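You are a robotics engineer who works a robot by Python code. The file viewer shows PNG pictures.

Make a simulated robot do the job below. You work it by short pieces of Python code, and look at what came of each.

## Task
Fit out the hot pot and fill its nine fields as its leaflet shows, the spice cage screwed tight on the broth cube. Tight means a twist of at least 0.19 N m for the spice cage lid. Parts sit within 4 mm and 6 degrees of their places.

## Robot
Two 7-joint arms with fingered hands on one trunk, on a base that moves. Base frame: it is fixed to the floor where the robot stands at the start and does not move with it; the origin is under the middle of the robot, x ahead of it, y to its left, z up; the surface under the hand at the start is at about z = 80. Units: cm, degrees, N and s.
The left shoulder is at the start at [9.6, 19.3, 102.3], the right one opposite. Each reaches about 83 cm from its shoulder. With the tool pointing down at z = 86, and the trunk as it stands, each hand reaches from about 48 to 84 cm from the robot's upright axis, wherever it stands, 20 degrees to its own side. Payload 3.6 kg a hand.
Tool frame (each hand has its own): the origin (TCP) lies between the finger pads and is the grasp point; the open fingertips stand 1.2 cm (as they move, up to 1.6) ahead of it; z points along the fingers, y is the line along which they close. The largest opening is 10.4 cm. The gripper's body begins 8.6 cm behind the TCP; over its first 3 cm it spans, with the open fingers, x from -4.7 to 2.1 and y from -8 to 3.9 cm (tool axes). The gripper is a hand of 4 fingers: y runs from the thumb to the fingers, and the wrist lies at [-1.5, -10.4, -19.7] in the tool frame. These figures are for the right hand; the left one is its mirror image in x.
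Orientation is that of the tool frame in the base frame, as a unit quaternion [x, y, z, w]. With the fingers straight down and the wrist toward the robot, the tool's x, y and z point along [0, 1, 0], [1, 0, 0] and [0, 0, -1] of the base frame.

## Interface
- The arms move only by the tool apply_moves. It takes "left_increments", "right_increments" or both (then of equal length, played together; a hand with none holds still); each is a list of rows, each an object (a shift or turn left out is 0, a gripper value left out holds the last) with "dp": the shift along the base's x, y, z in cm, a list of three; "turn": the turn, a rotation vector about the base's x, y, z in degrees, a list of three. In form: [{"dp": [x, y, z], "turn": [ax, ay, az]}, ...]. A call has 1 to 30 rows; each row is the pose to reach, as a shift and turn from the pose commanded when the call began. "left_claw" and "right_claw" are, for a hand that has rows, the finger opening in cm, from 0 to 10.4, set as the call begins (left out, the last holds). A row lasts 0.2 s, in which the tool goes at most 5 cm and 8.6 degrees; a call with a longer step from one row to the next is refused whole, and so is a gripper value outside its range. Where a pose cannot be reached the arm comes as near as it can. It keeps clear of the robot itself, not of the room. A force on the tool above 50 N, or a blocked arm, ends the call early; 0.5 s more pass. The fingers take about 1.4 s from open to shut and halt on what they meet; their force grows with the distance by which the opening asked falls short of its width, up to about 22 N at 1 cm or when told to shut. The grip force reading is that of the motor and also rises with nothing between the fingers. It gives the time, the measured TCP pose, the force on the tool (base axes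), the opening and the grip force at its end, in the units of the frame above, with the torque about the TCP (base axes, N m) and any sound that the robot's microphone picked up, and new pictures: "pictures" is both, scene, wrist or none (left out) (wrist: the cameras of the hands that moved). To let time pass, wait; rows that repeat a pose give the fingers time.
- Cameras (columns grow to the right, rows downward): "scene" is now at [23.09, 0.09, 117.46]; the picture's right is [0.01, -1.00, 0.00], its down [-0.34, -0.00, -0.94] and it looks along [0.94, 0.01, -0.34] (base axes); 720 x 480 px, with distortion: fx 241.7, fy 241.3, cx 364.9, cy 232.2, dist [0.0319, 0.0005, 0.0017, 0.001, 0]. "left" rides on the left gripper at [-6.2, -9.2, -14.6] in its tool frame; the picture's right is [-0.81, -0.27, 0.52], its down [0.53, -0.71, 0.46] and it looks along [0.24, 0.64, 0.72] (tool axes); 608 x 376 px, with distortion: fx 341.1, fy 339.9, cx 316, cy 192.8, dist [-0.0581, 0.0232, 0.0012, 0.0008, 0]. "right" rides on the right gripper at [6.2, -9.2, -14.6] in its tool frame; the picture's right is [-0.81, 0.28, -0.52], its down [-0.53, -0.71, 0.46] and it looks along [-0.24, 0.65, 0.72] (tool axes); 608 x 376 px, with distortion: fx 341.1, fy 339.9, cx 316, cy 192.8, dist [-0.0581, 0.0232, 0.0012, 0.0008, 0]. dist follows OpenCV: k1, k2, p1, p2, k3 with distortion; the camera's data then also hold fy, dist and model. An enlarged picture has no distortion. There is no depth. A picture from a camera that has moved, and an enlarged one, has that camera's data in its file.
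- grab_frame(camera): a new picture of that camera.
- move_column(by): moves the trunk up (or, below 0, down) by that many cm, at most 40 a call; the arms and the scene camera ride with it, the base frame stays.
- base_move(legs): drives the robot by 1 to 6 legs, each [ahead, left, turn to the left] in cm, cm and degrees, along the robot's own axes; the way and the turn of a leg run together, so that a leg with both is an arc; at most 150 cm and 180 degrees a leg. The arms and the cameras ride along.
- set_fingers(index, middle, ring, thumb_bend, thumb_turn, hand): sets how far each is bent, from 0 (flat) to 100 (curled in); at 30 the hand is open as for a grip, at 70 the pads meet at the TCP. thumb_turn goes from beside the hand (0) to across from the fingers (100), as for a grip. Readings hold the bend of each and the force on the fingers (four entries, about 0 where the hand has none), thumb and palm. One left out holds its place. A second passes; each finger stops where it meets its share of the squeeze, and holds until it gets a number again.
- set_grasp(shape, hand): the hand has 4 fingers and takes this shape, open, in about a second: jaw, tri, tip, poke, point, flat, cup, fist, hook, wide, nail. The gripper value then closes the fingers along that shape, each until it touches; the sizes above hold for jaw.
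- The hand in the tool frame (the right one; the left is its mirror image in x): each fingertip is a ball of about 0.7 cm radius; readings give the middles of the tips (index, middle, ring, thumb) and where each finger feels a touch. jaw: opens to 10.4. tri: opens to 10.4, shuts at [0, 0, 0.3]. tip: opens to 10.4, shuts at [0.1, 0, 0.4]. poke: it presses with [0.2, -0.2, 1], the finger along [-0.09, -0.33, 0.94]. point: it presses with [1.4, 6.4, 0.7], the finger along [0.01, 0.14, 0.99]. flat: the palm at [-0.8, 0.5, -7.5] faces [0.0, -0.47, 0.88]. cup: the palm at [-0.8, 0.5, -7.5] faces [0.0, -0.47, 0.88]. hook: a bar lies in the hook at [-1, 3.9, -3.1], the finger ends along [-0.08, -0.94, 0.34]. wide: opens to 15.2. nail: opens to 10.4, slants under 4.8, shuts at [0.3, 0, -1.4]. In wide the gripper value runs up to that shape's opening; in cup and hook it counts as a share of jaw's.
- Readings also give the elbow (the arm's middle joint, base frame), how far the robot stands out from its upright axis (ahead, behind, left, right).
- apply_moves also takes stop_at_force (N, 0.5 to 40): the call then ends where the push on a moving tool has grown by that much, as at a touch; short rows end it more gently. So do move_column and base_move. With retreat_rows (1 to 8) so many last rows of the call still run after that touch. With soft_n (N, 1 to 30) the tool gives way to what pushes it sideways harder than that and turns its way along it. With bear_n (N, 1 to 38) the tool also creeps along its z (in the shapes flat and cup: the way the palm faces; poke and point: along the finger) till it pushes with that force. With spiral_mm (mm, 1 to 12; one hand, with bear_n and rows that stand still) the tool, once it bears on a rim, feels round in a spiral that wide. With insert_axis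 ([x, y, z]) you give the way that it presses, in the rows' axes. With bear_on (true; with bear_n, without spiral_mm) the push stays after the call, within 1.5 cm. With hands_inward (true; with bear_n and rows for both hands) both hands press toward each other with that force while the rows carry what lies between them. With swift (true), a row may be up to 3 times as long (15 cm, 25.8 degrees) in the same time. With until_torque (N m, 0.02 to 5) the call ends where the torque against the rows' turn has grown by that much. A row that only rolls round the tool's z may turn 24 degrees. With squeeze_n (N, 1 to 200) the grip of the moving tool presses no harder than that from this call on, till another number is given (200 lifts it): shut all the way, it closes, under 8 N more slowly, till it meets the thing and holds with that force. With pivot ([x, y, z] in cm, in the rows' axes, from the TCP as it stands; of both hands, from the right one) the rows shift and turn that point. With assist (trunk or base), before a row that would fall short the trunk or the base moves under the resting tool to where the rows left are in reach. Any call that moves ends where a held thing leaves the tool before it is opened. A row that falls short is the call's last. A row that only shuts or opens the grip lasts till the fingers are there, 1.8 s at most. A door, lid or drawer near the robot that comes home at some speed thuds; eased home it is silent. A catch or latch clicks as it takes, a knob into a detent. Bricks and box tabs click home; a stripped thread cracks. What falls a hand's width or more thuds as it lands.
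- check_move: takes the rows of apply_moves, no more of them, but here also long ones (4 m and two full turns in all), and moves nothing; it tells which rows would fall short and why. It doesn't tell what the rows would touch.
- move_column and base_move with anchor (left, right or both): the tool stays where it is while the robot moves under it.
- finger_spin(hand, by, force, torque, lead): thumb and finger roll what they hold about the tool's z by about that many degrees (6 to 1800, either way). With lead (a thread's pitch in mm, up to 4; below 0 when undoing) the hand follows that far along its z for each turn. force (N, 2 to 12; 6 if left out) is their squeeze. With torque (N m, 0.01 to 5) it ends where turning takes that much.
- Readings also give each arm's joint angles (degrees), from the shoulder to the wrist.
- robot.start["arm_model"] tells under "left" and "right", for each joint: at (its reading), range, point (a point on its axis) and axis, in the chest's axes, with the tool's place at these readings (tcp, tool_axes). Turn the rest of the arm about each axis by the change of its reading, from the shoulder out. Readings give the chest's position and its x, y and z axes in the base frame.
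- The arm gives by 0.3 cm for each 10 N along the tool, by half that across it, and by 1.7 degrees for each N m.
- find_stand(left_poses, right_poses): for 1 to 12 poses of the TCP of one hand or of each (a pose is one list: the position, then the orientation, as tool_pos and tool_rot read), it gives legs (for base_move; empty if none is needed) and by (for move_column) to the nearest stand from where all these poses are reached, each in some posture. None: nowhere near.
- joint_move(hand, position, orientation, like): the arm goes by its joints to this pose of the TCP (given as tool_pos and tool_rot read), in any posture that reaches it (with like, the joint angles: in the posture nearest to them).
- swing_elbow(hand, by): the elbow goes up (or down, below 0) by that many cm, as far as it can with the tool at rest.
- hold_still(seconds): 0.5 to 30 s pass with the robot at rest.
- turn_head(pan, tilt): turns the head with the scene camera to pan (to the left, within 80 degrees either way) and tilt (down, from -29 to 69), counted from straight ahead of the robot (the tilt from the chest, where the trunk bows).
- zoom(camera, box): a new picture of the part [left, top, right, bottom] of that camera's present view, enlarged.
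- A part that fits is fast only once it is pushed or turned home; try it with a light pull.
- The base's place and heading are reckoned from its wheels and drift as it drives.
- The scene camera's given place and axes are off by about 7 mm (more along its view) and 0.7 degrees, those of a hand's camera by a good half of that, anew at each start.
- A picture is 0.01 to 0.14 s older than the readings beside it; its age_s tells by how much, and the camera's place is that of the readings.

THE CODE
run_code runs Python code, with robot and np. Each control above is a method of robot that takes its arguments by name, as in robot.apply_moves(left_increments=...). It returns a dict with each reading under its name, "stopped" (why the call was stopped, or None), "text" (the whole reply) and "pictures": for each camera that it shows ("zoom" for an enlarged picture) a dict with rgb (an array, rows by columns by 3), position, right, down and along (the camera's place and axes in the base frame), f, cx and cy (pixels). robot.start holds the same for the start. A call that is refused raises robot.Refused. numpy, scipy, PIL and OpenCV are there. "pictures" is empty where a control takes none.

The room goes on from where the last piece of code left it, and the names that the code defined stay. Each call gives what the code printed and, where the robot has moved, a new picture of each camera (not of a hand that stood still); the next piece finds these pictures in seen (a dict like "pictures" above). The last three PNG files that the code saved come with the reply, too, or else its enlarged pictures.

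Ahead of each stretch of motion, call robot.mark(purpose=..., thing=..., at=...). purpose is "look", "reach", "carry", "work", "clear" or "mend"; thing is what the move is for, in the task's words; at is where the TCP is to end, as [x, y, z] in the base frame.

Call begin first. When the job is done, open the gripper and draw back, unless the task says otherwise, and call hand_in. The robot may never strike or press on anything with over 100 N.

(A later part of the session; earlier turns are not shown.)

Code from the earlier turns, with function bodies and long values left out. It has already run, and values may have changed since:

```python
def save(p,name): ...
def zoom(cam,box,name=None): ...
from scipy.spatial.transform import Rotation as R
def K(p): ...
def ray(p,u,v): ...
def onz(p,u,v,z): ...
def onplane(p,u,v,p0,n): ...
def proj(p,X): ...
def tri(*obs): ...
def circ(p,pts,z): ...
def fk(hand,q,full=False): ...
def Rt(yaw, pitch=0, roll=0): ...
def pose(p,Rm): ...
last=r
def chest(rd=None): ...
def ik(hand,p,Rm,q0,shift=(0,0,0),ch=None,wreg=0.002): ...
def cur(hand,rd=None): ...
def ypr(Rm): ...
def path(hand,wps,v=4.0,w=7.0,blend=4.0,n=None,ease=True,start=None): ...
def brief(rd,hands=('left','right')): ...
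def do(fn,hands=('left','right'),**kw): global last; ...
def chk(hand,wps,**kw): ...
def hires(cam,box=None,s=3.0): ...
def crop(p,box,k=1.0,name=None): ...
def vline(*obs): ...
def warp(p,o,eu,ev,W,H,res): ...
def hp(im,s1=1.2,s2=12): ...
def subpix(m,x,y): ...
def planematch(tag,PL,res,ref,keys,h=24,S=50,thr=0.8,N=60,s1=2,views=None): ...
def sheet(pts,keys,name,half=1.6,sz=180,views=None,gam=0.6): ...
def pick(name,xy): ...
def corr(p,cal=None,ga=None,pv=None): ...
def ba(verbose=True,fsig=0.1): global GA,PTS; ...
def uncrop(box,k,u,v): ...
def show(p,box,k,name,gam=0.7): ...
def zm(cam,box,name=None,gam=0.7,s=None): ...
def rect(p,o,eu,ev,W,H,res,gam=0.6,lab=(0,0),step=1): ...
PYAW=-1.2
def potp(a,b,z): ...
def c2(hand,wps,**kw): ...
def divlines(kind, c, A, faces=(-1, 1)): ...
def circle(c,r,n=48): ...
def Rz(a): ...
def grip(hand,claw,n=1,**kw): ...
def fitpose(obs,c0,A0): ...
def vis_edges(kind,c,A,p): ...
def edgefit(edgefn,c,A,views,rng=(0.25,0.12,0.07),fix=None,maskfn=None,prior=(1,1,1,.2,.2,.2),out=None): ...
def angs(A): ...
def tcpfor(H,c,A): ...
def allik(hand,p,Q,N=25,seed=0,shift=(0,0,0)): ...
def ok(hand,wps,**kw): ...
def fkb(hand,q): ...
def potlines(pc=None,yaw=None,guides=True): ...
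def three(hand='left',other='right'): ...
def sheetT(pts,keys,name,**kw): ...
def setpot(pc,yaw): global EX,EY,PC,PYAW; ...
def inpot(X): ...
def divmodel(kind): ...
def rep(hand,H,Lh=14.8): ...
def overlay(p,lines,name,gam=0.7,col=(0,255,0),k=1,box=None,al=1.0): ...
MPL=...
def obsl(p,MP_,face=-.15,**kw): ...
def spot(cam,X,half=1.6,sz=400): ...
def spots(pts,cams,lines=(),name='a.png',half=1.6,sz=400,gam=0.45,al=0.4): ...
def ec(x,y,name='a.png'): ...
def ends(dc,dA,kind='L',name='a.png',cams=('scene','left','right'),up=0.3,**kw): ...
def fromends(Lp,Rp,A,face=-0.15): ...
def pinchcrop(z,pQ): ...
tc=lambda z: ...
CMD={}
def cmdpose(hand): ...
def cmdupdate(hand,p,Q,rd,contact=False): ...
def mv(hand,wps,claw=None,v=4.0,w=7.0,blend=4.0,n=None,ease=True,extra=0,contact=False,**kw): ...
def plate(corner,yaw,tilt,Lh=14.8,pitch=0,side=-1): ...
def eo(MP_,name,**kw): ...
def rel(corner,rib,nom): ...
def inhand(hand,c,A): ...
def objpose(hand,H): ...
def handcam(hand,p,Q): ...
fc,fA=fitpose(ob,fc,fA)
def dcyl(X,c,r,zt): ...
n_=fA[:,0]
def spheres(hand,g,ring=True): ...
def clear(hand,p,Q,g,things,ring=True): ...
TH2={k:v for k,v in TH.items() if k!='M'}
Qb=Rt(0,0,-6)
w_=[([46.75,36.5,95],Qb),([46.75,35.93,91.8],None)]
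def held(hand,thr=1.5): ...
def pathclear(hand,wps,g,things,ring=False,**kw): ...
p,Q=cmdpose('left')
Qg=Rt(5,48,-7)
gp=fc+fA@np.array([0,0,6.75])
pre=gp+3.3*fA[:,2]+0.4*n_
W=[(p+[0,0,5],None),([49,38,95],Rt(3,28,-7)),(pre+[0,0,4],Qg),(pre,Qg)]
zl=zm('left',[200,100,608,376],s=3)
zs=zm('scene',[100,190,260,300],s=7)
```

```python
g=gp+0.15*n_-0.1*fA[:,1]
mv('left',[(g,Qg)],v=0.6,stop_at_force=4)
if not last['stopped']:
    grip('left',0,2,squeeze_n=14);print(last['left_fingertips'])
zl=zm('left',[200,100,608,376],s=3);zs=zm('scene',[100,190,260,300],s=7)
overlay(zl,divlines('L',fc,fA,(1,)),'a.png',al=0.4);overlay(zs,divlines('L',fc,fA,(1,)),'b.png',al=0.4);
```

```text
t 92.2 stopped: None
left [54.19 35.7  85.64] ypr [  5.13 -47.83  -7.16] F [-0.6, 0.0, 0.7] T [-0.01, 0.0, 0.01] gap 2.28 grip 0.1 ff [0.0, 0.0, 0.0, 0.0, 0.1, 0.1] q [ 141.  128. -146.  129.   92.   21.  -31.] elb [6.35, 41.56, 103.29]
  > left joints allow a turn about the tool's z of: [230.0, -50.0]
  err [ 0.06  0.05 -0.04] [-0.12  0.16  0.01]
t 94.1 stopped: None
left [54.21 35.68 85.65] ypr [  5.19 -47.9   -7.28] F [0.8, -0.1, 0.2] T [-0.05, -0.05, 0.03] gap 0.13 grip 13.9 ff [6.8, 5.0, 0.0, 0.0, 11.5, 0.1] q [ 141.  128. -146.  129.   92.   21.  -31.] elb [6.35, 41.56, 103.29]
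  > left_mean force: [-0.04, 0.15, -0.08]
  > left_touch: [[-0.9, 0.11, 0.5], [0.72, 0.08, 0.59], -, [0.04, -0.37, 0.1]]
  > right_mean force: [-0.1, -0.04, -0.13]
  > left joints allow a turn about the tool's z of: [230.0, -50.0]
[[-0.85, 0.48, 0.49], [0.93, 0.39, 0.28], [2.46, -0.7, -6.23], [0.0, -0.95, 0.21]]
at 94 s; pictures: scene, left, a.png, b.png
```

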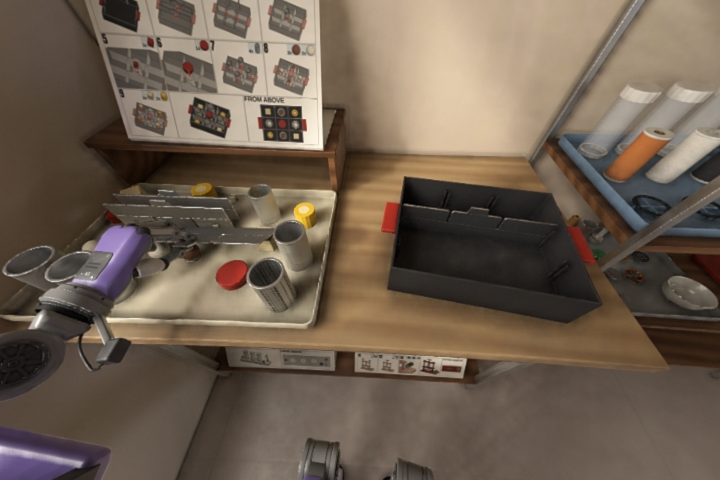

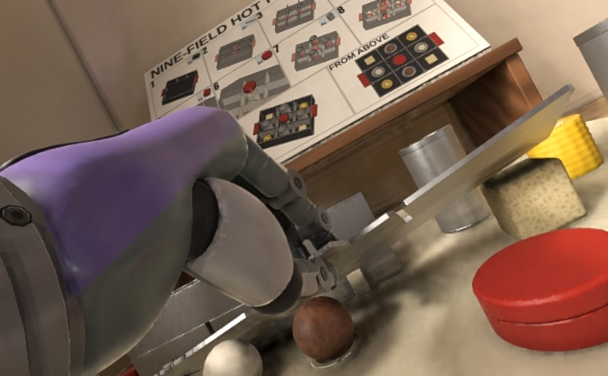

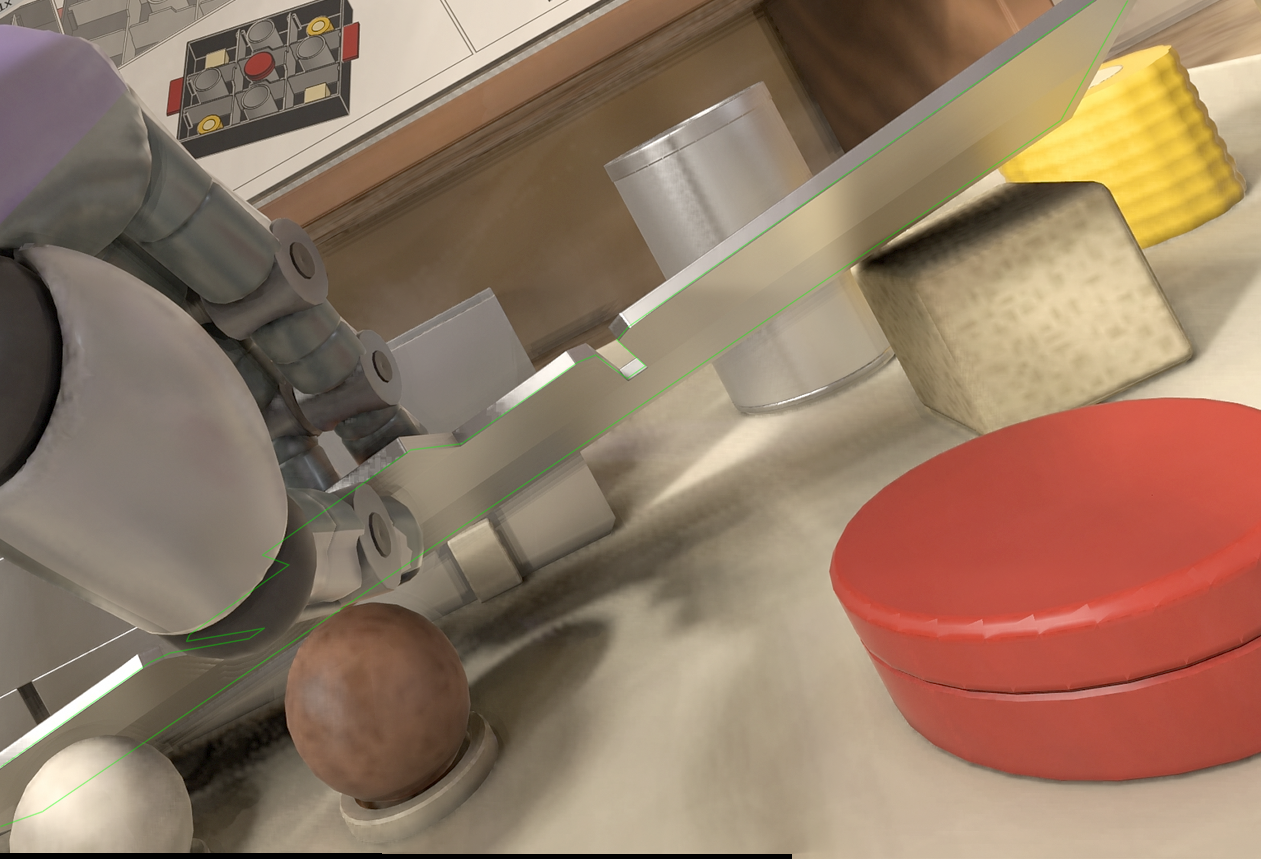

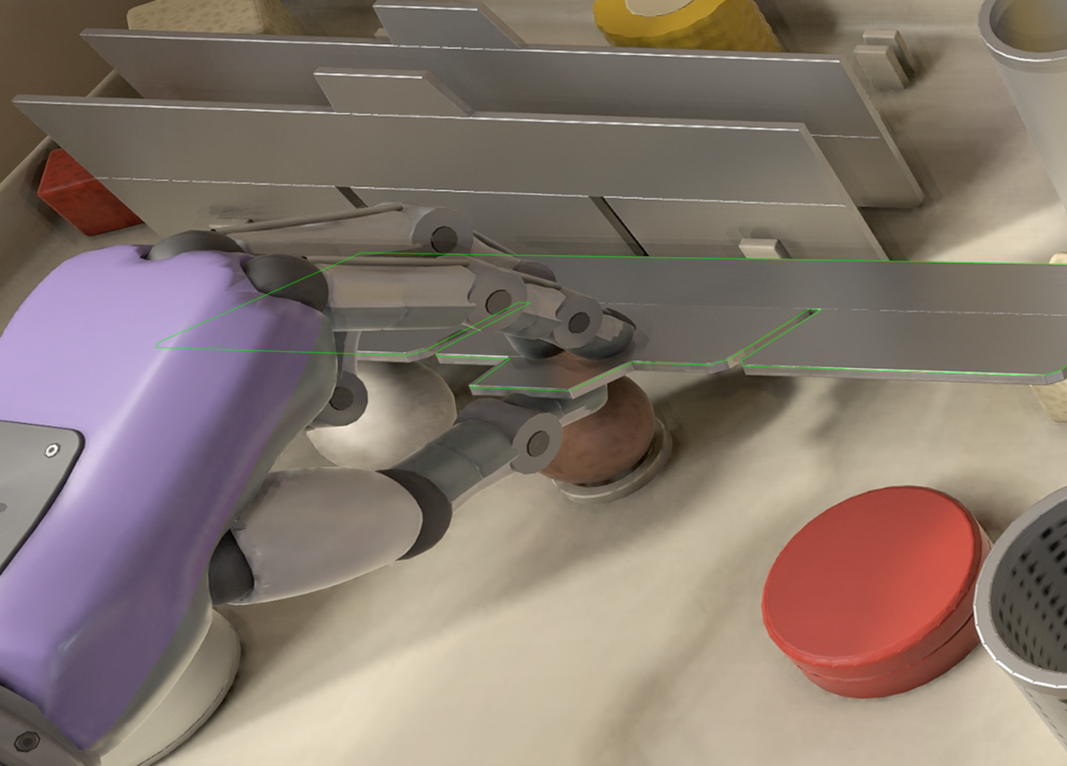

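```python
p,Q=cmdpose('left')
W=[(p+[0.9,0.3,4],Rt(5,44,-5)),(p+[2.2,0.7,9],Rt(4,30,-2)),([57.5,36.5,100],Rt(2,7,0))]
print(ok('left',W,v=1.2,w=3.5,blend=2))
mv('left',W,v=1.2,w=3.5,blend=2,extra=2);print(last['left_fingertips'])
p,Q=cmdpose('left');dc=p-[0,0,6.75];dA=Rz(2)
zl=zm('left',[100,100,608,376],s=3);zs=zm('scene',[40,100,290,250],s=5)
overlay(zl,divlines('L',dc,dA,(-1,)),'a.png',al=0.4);overlay(zs,divlines('L',dc,dA,(-1,)),'b.png',al=0.4);
```

```text
OK
t 98.1 stopped: None
left [57.5  36.54 99.91] ypr [ 2.03 -6.89 -0.04] F [0.8, -0.9, -2.2] T [0.0, -0.02, 0.01] gap 0.03 grip 13.8 ff [5.8, 6.0, 0.1, 0.0, 11.8, 0.0] q [ 37. 148. -35. 128. 165.  -2. -30.] elb [22.93, 33.98, 136.93]
  > left_mean force: [0.27, 0.33, -1.94]
  > left_touch: [[-0.82, 0.0, 0.35], [0.78, -0.02, 0.29], -, [-0.02, -0.24, 0.28]]
  > right_mean force: [-0.15, -0.06, -0.02]
  > left joints allow a turn about the tool's z of: [110.0, 0.0]
  err [ 0.    0.04 -0.09] [-0.04  0.1   0.03]
[[-0.98, 0.44, 0.33], [0.82, 0.49, 0.38], [2.49, -0.31, -6.58], [0.04, -0.85, 0.19]]
at 98 s; pictures: scene, left, a.png, b.png
```

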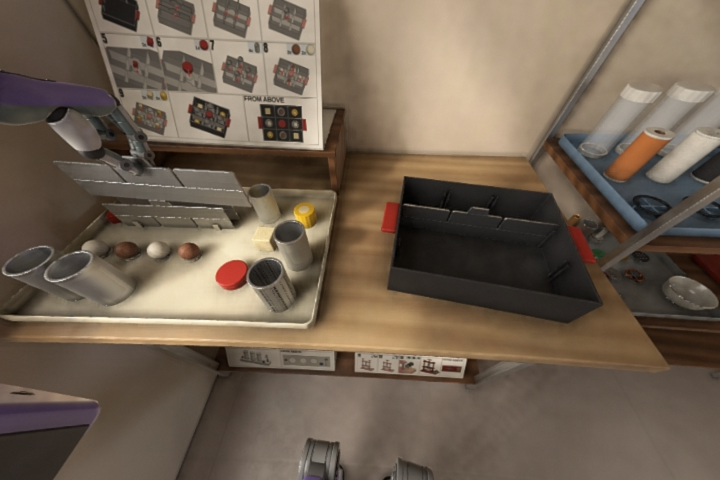

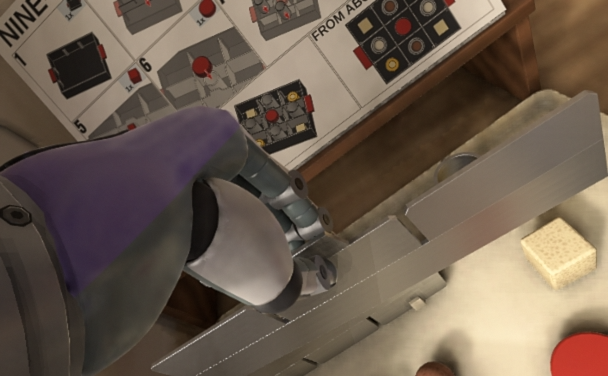

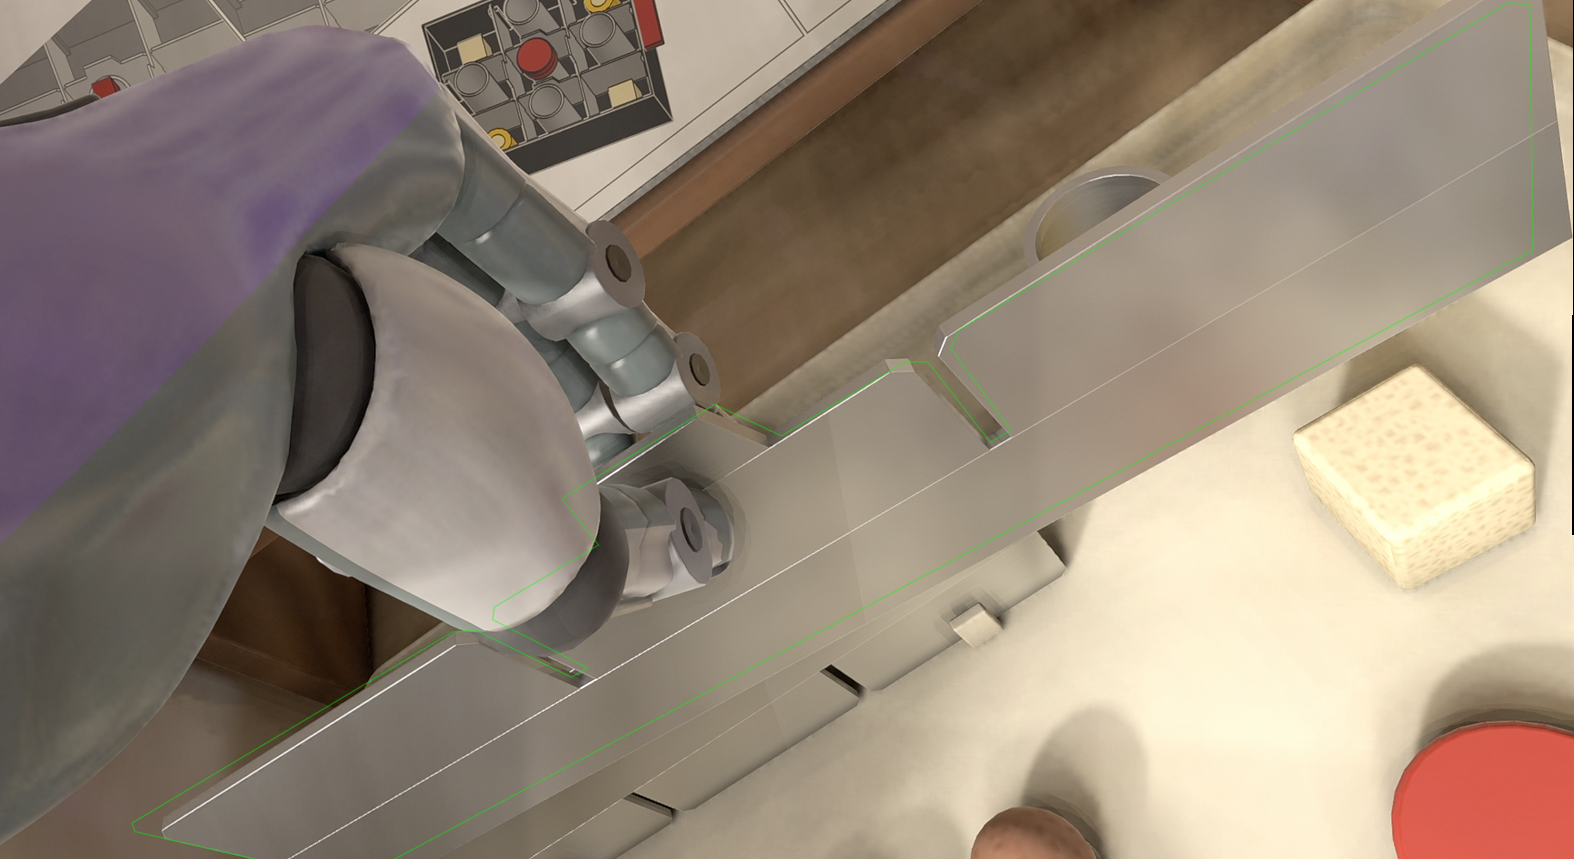

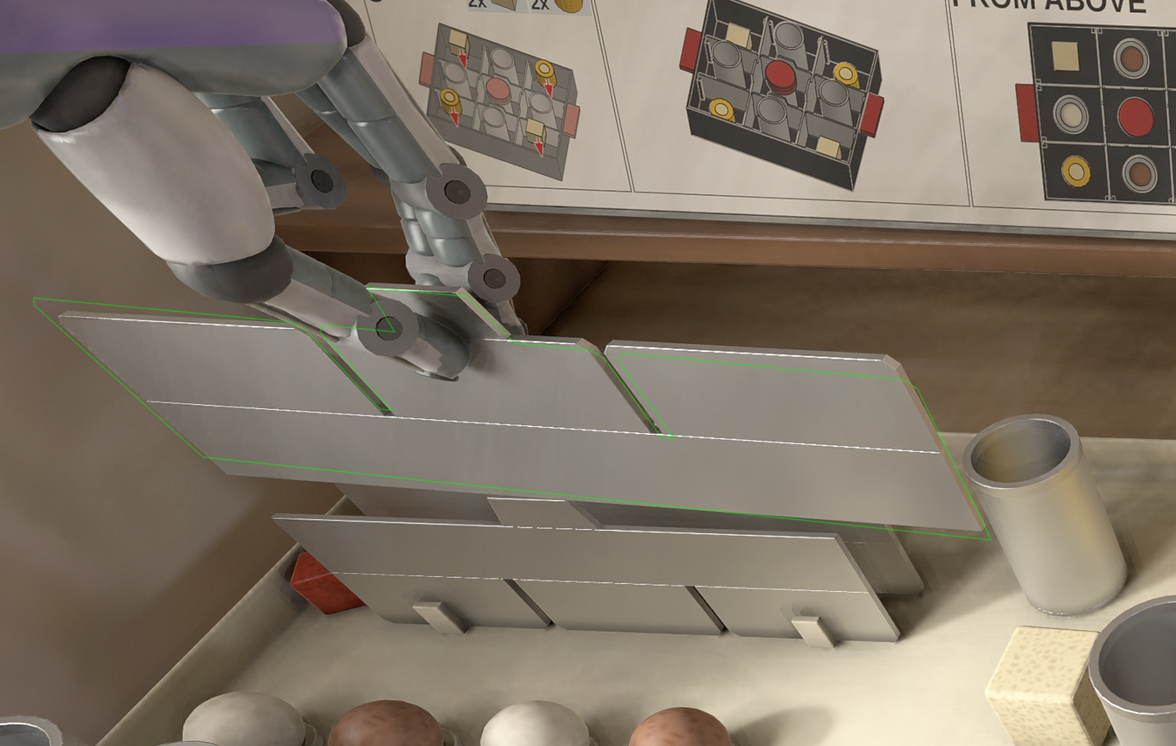

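```python
ob=obsl(zl,MPL,MR=(1556,124),BR=(1572,238),SR=(1001,443),tabR=(766,448),tabRT=(698,412),SL=(589,684),TL=(162,833))+obsl(zs,MPL,TR=(897,370),MR=(937,453),BR=(981,532),SR=(655,434),tabR=(509,340),SL=(388,415),BL=(226,474),ML=(148,402),TL=(59,322))
dc,dA=fitpose(ob,dc,dA);H=inhand('left',dc,dA);print(dc,angs(dA),H[0])
w_=[tcpfor(H,[62,15,92.6],Rz(0)),tcpfor(H,*plate(potp(-4,-13,91.5),PYAW,5)),tcpfor(H,*plate(potp(-4,-14.3,89.5),PYAW,6)),tcpfor(H,*plate(potp(-4,-14.42,86.75),PYAW,6))]
print(w_[-1][0],ypr(w_[-1][1]));c2('left',w_,v=2.8,w=4,blend=5)
q=np.array(last['left_joint angles']);p,Q=cur('left')
for like in ([60,110,-45,125,115,-45,5],[75,75,-45,125,85,-65,20],[40,60,10,125,75,-80,20],[100,110,-70,125,100,-55,20]):
    q1,e,pts=ik('left',p,Q,np.array(like,float));print(q1.round(),pts[3].round())
```

```text
res 5.6
[57.16 36.31 93.27] [ 0.78  2.1  -3.3 ] [-0.19 -1.16  6.62]
[ 61.65 -18.39  94.96] [-1.47 -9.16  9.36]
left hand would fall short: row 1, 2, 14, 15, 16, 17, 18, 19, 20, 21, 22, 23, 24 (row 1: joint 2, 5 at its end (1 is at the shoulder); short by 1.3 cm and 1.0 degrees; another posture of the arm reaches the last pose; with assist the robot looks for a place from which the rows are in reach)
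[ 69. 117. -38. 128.  84. -39.  35.] [ 17.  45. 123.]
[ 88. 109. -50. 128.  81. -51.  33.] [ 17.  46. 118.]
[ 33.  60.  36. 128.  65. -96.  20.] [26. 44. 98.]
[104. 106. -62. 128.  79. -57.  32.] [ 18.  47. 115.]
at 98 s; pictures: scene
```

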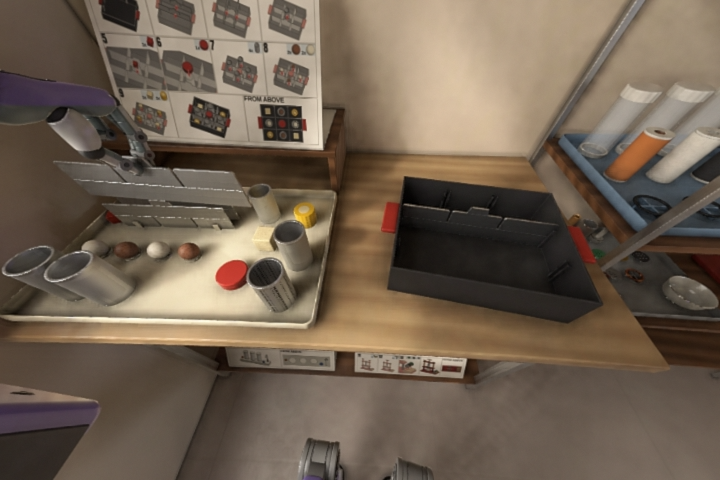

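```python
robot.mark(purpose='carry',thing='second long divider',at=list(tcpfor(H,potp(-4,0,80.65),Rz(PYAW))[0]))
do(robot.swing_elbow,('left',),hand='left',by=-22);CMD.pop('left')
t=ok('left',w_,v=2.6,w=4,blend=5);print(t)
if t=='OK' and held('left'):
    mv('left',w_,v=2.6,w=4,blend=5,extra=1)
    dc,dA=rep('left',H);print(last['left_fingertips'])
    ends(dc,dA)
```

```text
t 98.6 stopped: None
left [57.48 36.78 99.92] ypr [ 2.03 -6.89 -0.04] F [0.2, 0.9, -2.5] T [0.01, -0.01, -0.02] gap 0.03 grip 13.7 ff [5.8, 6.0, 0.0, 0.1, 11.8, 0.0] q [ 37. 147. -35. 128. 165.  -2. -30.] elb [22.99, 34.36, 136.69]
  > left_touch: [[-0.88, 0.0, 0.28], [0.83, 0.07, 0.33], -, [0.07, -0.34, 0.28]]
  > left hand out of reach, approached as far as the arm can: row 1
: rorow 1: joint 2, 5 at it
at 99 s; pictures: scene
```

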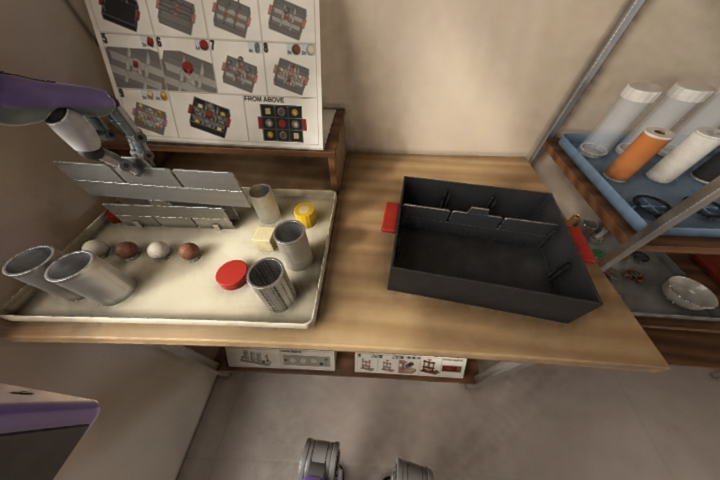

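```python
q0=np.array(last['left_joint angles']);p,Q=cur('left')
def trace(hand,q0,q1,H=None,n=7):
    for s in np.linspace(0,1,n):
        P,Q_,pts=fkb(hand,q0+(q1-q0)*s)
        if H is None: print('  ',np.round(P),ypr(Q_).round(),pts[3].round());continue
        cc=P+Q_@H[0];AA=Q_@H[1];print('  ',np.round(P),angs(AA).round(),'ends',np.round(cc+14.85*AA[:,1]),np.round(cc-14.85*AA[:,1]))
for tg,like in [((p,Q),[50,135,-30,128,100,-18,25]),((p+[1,0,2],Q),[69,117,-38,128,84,-39,35]),((p+[1,0,2],Q),[100,106,-60,128,79,-57,32])]:
    q1,e,pts=ik('left',*tg,np.array(like,float));print(q1.round(),pts[3].round());trace('left',q0,q1,H)
```

```text
[ 46. 136. -33. 128.  95. -15.  35.] [ 20.  39. 133.]
   [ 57.  37. 100.] [ 1.  2. -3.] ends [57. 51. 92.] [57. 22. 94.]
   [ 57.  36. 100.] [-1.  3. -5.] ends [57. 50. 92.] [57. 21. 94.]
   [ 57.  36. 100.] [-1.  3. -6.] ends [57. 50. 92.] [56. 20. 94.]
   [ 57.  36. 100.] [-2.  4. -6.] ends [57. 50. 91.] [56. 20. 94.]
   [ 57.  36. 100.] [-1.  4. -5.] ends [57. 50. 92.] [56. 21. 94.]
   [ 57.  36. 100.] [-1.  3. -4.] ends [57. 51. 92.] [56. 21. 94.]
   [ 57.  37. 100.] [ 1.  2. -3.] ends [57. 51. 92.] [57. 22. 94.]
[ 68. 116. -33. 125.  88. -43.  32.] [ 18.  45. 123.]
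   [ 57.  37. 100.] [ 1.  2. -3.] ends [57. 51. 92.] [57. 22. 94.]
   [ 57.  35. 100.] [-3.  3. -8.] ends [57. 49. 91.] [55. 19. 95.]
   [ 56.  34. 100.] [ -7.   4. -10.] ends [57. 47. 91.] [54. 18. 96.]
   [ 56.  33. 100.] [ -8.   6. -11.] ends [57. 47. 91.] [53. 18. 96.]
   [ 56.  34. 100.] [-7.  6. -9.] ends [57. 48. 91.] [53. 19. 96.]
   [ 57.  35. 101.] [-4.  5. -6.] ends [57. 49. 92.] [55. 20. 96.]
   [ 58.  37. 102.] [ 1.  2. -3.] ends [58. 51. 94.] [58. 22. 96.]
[102. 103. -56. 125.  82. -61.  31.] [ 19.  47. 115.]
   [ 57.  37. 100.] [ 1.  2. -3.] ends [57. 51. 92.] [57. 22. 94.]
   [ 56.  35. 101.] [ -3.   2. -10.] ends [56. 49. 91.] [55. 20. 96.]
   [ 54.  34. 100.] [ -6.   3. -14.] ends [55. 47. 90.] [52. 19. 98.]
   [ 54.  34. 100.] [ -8.   5. -15.] ends [54. 47. 90.] [51. 19. 97.]
   [ 54.  35. 100.] [ -8.   6. -13.] ends [55. 48. 90.] [51. 19. 96.]
   [ 56.  36. 100.] [-5.  5. -9.] ends [56. 49. 91.] [54. 20. 96.]
   [ 58.  37. 102.] [ 1.  2. -3.] ends [58. 51. 94.] [58. 22. 96.]
at 99 s; pictures: none, as the robot has not moved
```

```python
tp=p+[2.5,-1,3.5]
q1,e,pts=ik('left',tp,Q,np.array([100,103,-56,125,82,-61,31.]));trace('left',q0,q1,H)
do(robot.joint_move,('left',),hand='left',position=[float(x) for x in tp],orientation=[float(x) for x in R.from_matrix(Q).as_quat()],like=[float(x) for x in q1]);CMD.pop('left',None)
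w_[0]=tcpfor(H,[62,15,94],Rz(0))
t=ok('left',w_,v=2.6,w=4,blend=5);print(t)
if t=='OK' and held('left'):
    mv('left',w_,v=2.6,w=4,blend=5,extra=1)
    dc,dA=rep('left',H);print(last['left_fingertips'])
    ends(dc,dA)
```

```text
[ 57.  37. 100.] [ 1.  2. -3.] ends [57. 51. 92.] [57. 22. 94.]
   [ 56.  35. 101.] [ -4.   3. -11.] ends [56. 48. 91.] [55. 19. 97.]
   [ 55.  34. 101.] [ -8.   4. -15.] ends [55. 47. 90.] [52. 18. 98.]
   [ 54.  33. 100.] [-10.   5. -16.] ends [55. 46. 90.] [51. 18. 98.]
   [ 55.  34. 100.] [-10.   6. -14.] ends [56. 47. 90.] [52. 18. 97.]
   [ 57.  35. 101.] [-6.  6. -9.] ends [57. 48. 92.] [55. 19. 97.]
   [ 60.  36. 103.] [ 1.  2. -3.] ends [59. 50. 96.] [60. 21. 98.]
t 101.5 stopped: None
left [ 59.92  35.86 103.53] ypr [ 1.87 -6.65 -0.11] F [0.6, 0.0, -2.3] T [0.0, 0.03, 0.01] gap 0.0 grip 13.6 ff [6.0, 5.7, 0.0, 0.0, 11.7, 0.0] q [ 97.  99. -46. 123.  82. -66.  32.] elb [21.52, 47.35, 114.17]
  > left_touch: [[-0.84, -0.02, 0.26], [0.81, -0.04, 0.33], -, [-0.02, -0.25, 0.31]]
OK
t 106.8 stopped: None
left [ 61.75 -18.43  94.94] ypr [-1.27 -9.59  9.31] F [-0.6, 0.2, -1.4] T [-0.02, 0.0, -0.02] gap 0.05 grip 13.9 ff [6.7, 5.3, 0.1, 0.1, 12.1, 0.0] q [ 130.   -8.  -95.   98.   54. -102.   99.] elb [52.94, 8.6, 115.72]
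  > left_touch: [[-0.96, -0.1, 0.3], [0.88, 0.02, 0.34], -, [-0.09, -0.32, 0.33]]
  > left joints allow a turn about the tool's z of: [160.0, -30.0]
  err [ 0.1  -0.04 -0.02] [-0.06 -0.43  0.19]
part: mid [-3.93  0.28 88.29] ang [-1.12 -0.22  5.97] ends [-3.96 15.   89.83] [ -3.9  -14.44  86.75]
[[-0.99, 0.43, 0.23], [0.82, 0.49, 0.38], [2.49, -0.31, -6.58], [-0.04, -0.8, 0.26]]
at 107 s; pictures: scene, left, a.png
```

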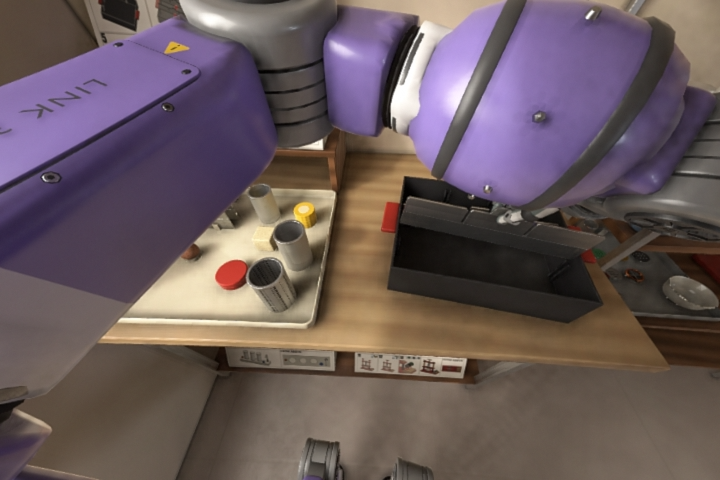

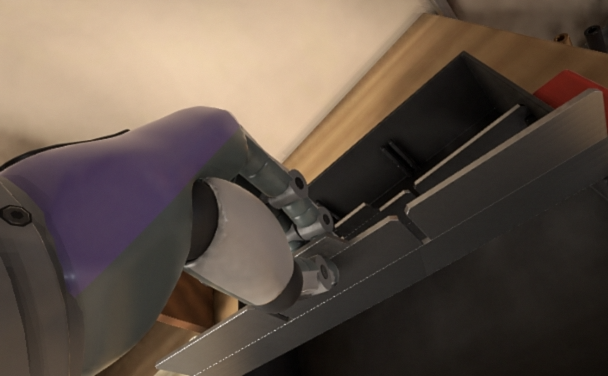

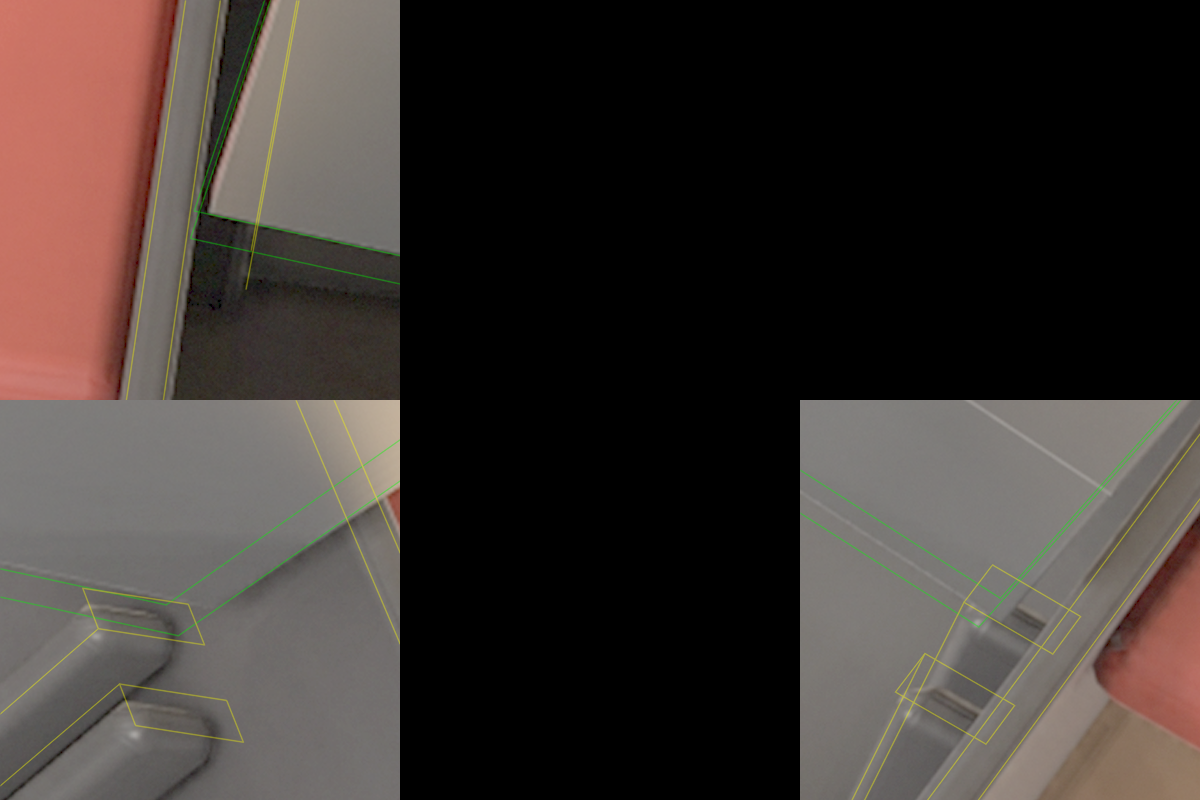

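```python
rc=rel([(222,609),(997,620)],[(135,735),(908,714)],np.array([-4.59,-14.37,86.02]))
print(inpot(tri(ec(135,735),ec(908,714))[0]),inpot(tri(ec(222,609),ec(997,620))[0]))
EL=ec(209,211)
for z_ in (89.7,89.85,90):print(inpot(onz(*EL,z_)))
spots([dc+dA@np.r_[-.15,MPL[k]] for k in('TL','SL','SR','TR')],('scene','left','right'),divlines('L',dc,dA),'b.png',half=1.2,sz=260)
```

```text
[array([ -4.01, -14.56,  87.07])]
[ -4.64 -14.35  86.09] [ -4.07 -14.54  87.14]
[-3.66 14.88 89.7 ]
[-3.8  14.88 89.85]
[-3.94 14.88 90.  ]
at 107 s; pictures: b.png
```

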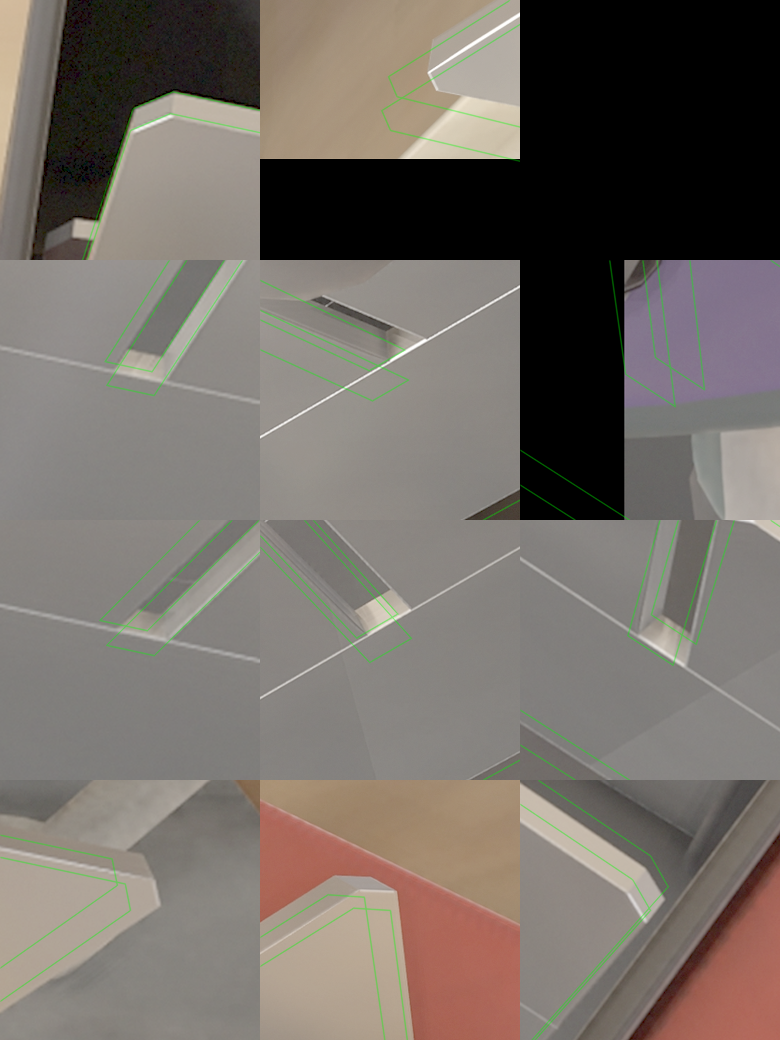

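```python
ob=eo(MPL,'b.png',TL=[(133,132),(437,90)],SL=[(139,377),(407,351)],SR=[(143,636),(389,622),(664,654)],TR=[(161,905),(397,891),(645,921)])+eo(MPL,'a.png',BL=[(209,211)],BR=[(222,609),(997,620)])
dc,dA=fitpose(ob,dc,dA);H=inhand('left',dc,dA);rep('left',H)
print(np.round([np.linalg.norm(proj(p,dc+dA@np.array(m))[0]-uv)/p['f']*1000 for p,m,uv in ob],1))
```

```text
res 3.6
part: mid [-3.55  0.1  88.22] ang [-2.26 -1.98  4.78] ends [-3.33 14.85 89.46] [ -3.78 -14.64  86.99]
[1.2 0.4 1.5 1.6 0.7 2.5 4.5 0.8 1.8 4.4 0.7 0.6 3.7]
at 107 s; pictures: none, as the robot has not moved
```

```python
dc,dA=fromends(potp(-3.55,14.87,89.52),potp(-3.99,-14.58,87.05),dA);H=inhand('left',dc,dA);rep('left',H)
mv('left',[tcpfor(H,*plate(potp(-4,-14.52,86.85),PYAW,6)),tcpfor(H,*plate(potp(-4,-14.52,86.4),PYAW,6))],v=0.25,w=0.9,blend=0.1,extra=1)
dc,dA=rep('left',H)
ends(dc,dA,cams=('scene','right'))
```

```text
part: mid [-3.62  0.14 88.29] ang [-2.23 -1.98  4.8 ] ends [-3.4  14.89 89.53] [ -3.84 -14.6   87.05]
t 108.6 stopped: None
left [ 61.71 -18.65  94.49] ypr [-0.48 -7.85 10.52] F [-0.7, 0.7, -2.4] T [-0.03, 0.0, 0.02] gap 0.04 grip 13.9 ff [6.3, 5.7, 0.0, 0.0, 12.3, 0.0] q [ 130.  -10.  -94.   95.   56. -103.   98.] elb [52.86, 7.91, 115.42]
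  > left_touch: [[-0.92, -0.05, 0.37], [0.78, 0.0, 0.29], -, [-0.16, -0.29, 0.33]]
  > left joints allow a turn about the tool's z of: [160.0, -30.0]
  err [ 0.15 -0.15 -0.1 ] [-0.06 -0.45  0.02]
part: mid [-3.93  0.15 87.91] ang [-1.2  -0.15  5.98] ends [-3.94 14.87 89.46] [ -3.93 -14.57  86.37]
at 109 s; pictures: scene, left, a.png
```

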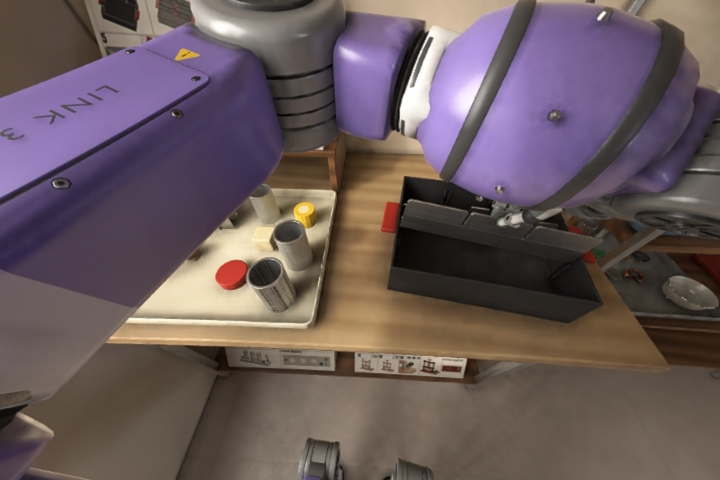

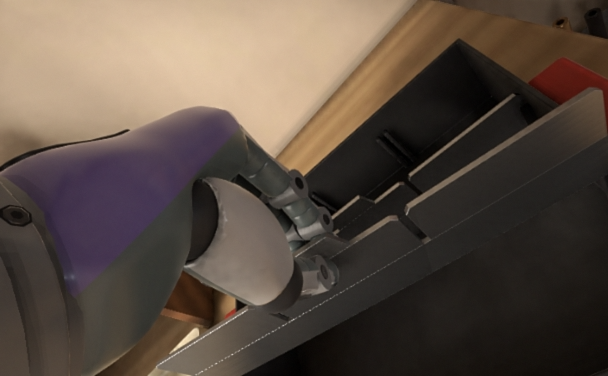

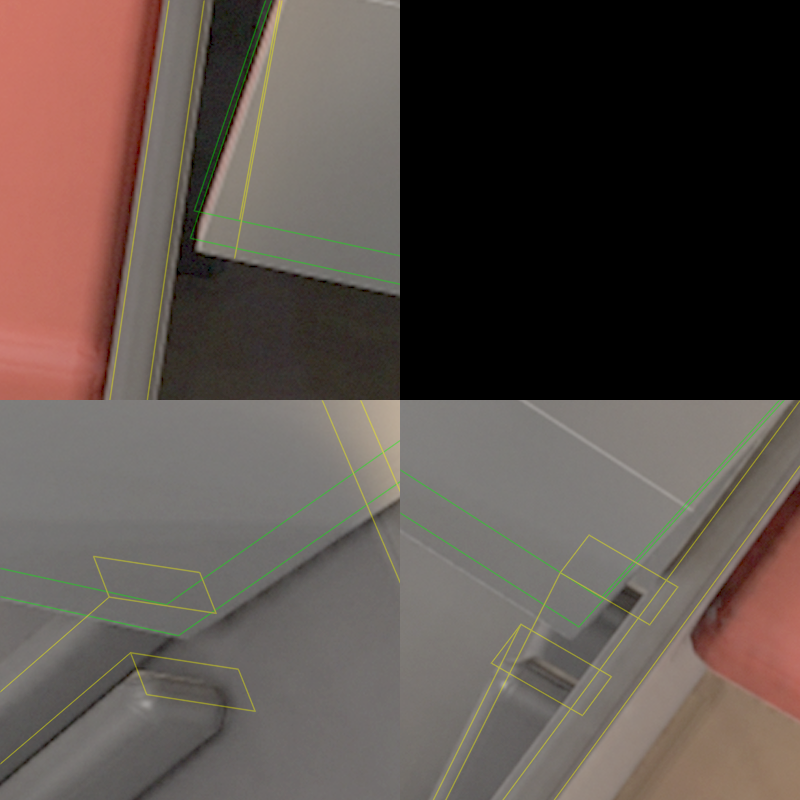

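```python
rc=rel([(187,639),(572,642)],[(146,703),(503,684)],np.array([-4.59,-14.37,86.02]))
Lc=onz(*ec(196,251),rc[2]+3.09);print(inpot(Lc))
if abs(rc[0]+4.15)<0.2:
    dc,dA=fromends(Lc,potp(*rc),dA);H=inhand('left',dc,dA);rep('left',H)
    mv('left',[tcpfor(H,*plate(potp(-4,-14.58,86.35),PYAW,6)),tcpfor(H,*plate(potp(-4,-14.6,85.7),PYAW,5.6)),tcpfor(H,*plate(potp(-4,-14.73,85.65),PYAW,4.3)),tcpfor(H,*plate(potp(-4,-14.8,85.65),PYAW,1.6))],v=0.22,w=0.8,blend=0.05,extra=1)
    dc,dA=rep('left',H)
    ends(dc,dA,cams=('scene','right'))
```

```text
[array([ -4.14, -14.62,  86.34])]
[-4.2  14.81 89.43]
part: mid [-4.02  0.09 87.89] ang [-1.11 -0.16  5.99] ends [-4.05 14.81 89.43] [ -3.99 -14.63  86.34]
t 111.2 stopped: None
left [ 61.62 -18.2   92.74] ypr [-0.16 -7.38  6.27] F [-0.7, -0.2, -1.4] T [-0.04, 0.0, -0.02] gap 0.1 grip 13.5 ff [6.0, 5.9, 0.0, 0.1, 12.0, 0.0] q [ 127.   -6.  -95.   99.   53. -101.  102.] elb [53.66, 9.71, 114.04]
  > left_touch: [[-0.92, -0.12, 0.25], [0.89, -0.01, 0.32], -, [-0.01, -0.27, 0.34]]
  > left joints allow a turn about the tool's z of: [170.0, -40.0]
  err [-0.04 -0.07 -0.04] [ 0.13 -0.06 -0.12]
part: mid [-4.01 -0.02 86.05] ang [-1.24 -0.01  1.63] ends [-4.   14.78 86.48] [ -4.01 -14.81  85.63]
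at 111 s; pictures: scene, left, a.png
```

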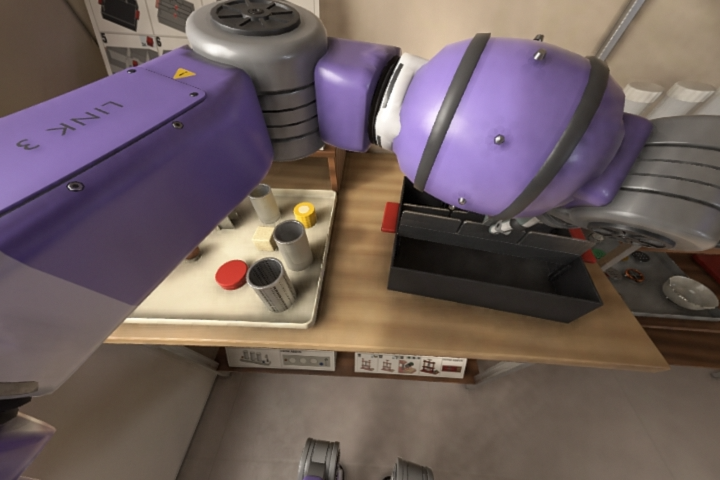

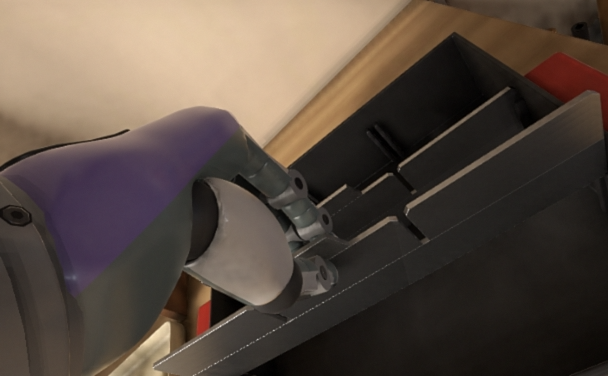

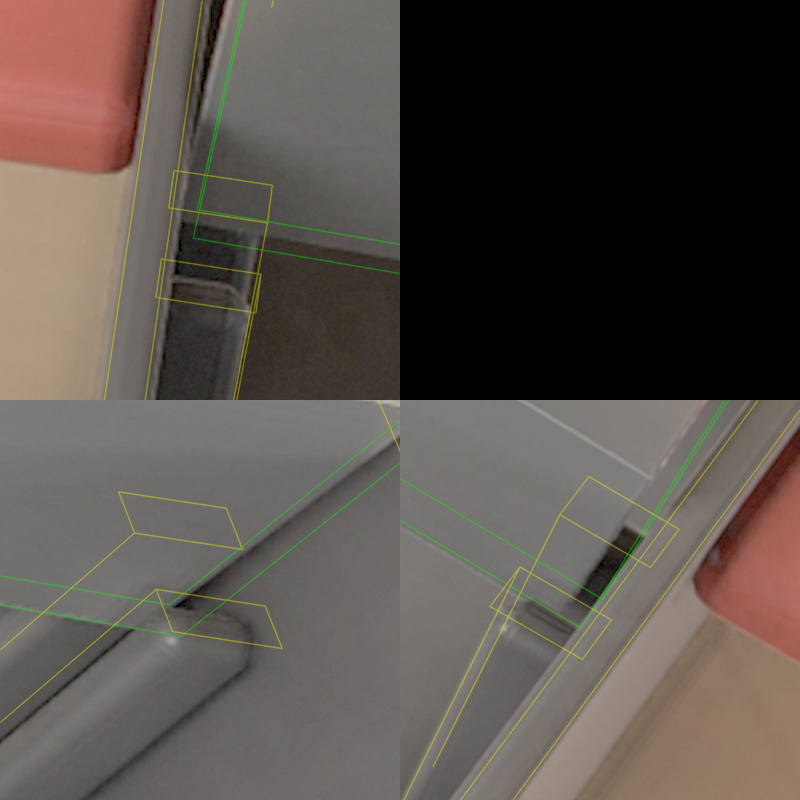

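```python
mv('left',[tcpfor(H,*plate(potp(-4.02,-14.86,85.6),PYAW,0.3)),tcpfor(H,*plate(potp(-4.02,-14.87,84.9),PYAW,0))],v=0.25,w=0.6,blend=0.1,extra=0)
dc,dA=rep('left',H)
ends(dc,dA,cams=('scene','right'),up=1.2)
```

```text
t 113.2 stopped: None
left [ 61.53 -17.95  91.69] ypr [ 0.35 -7.16  4.85] F [0.6, -0.1, -1.4] T [0.03, 0.0, -0.04] gap 0.1 grip 13.9 ff [5.9, 6.0, 0.1, 0.1, 11.9, 0.0] q [126.  -6. -96. 100.  51. -99. 104.] elb [53.56, 10.14, 113.77]
  > left_touch: [[-0.91, -0.1, 0.39], [0.91, 0.06, 0.21], -, [0.01, -0.3, 0.35]]
  > left joints allow a turn about the tool's z of: [170.0, -40.0]
  err [-0.11  0.06  0.07] [0.33 0.13 0.21]
part: mid [-4.05 -0.05 84.91] ang [-1.17  0.03  0.07] ends [-4.06 14.75 84.93] [ -4.03 -14.85  84.9 ]
at 113 s; pictures: scene, left, a.png
```

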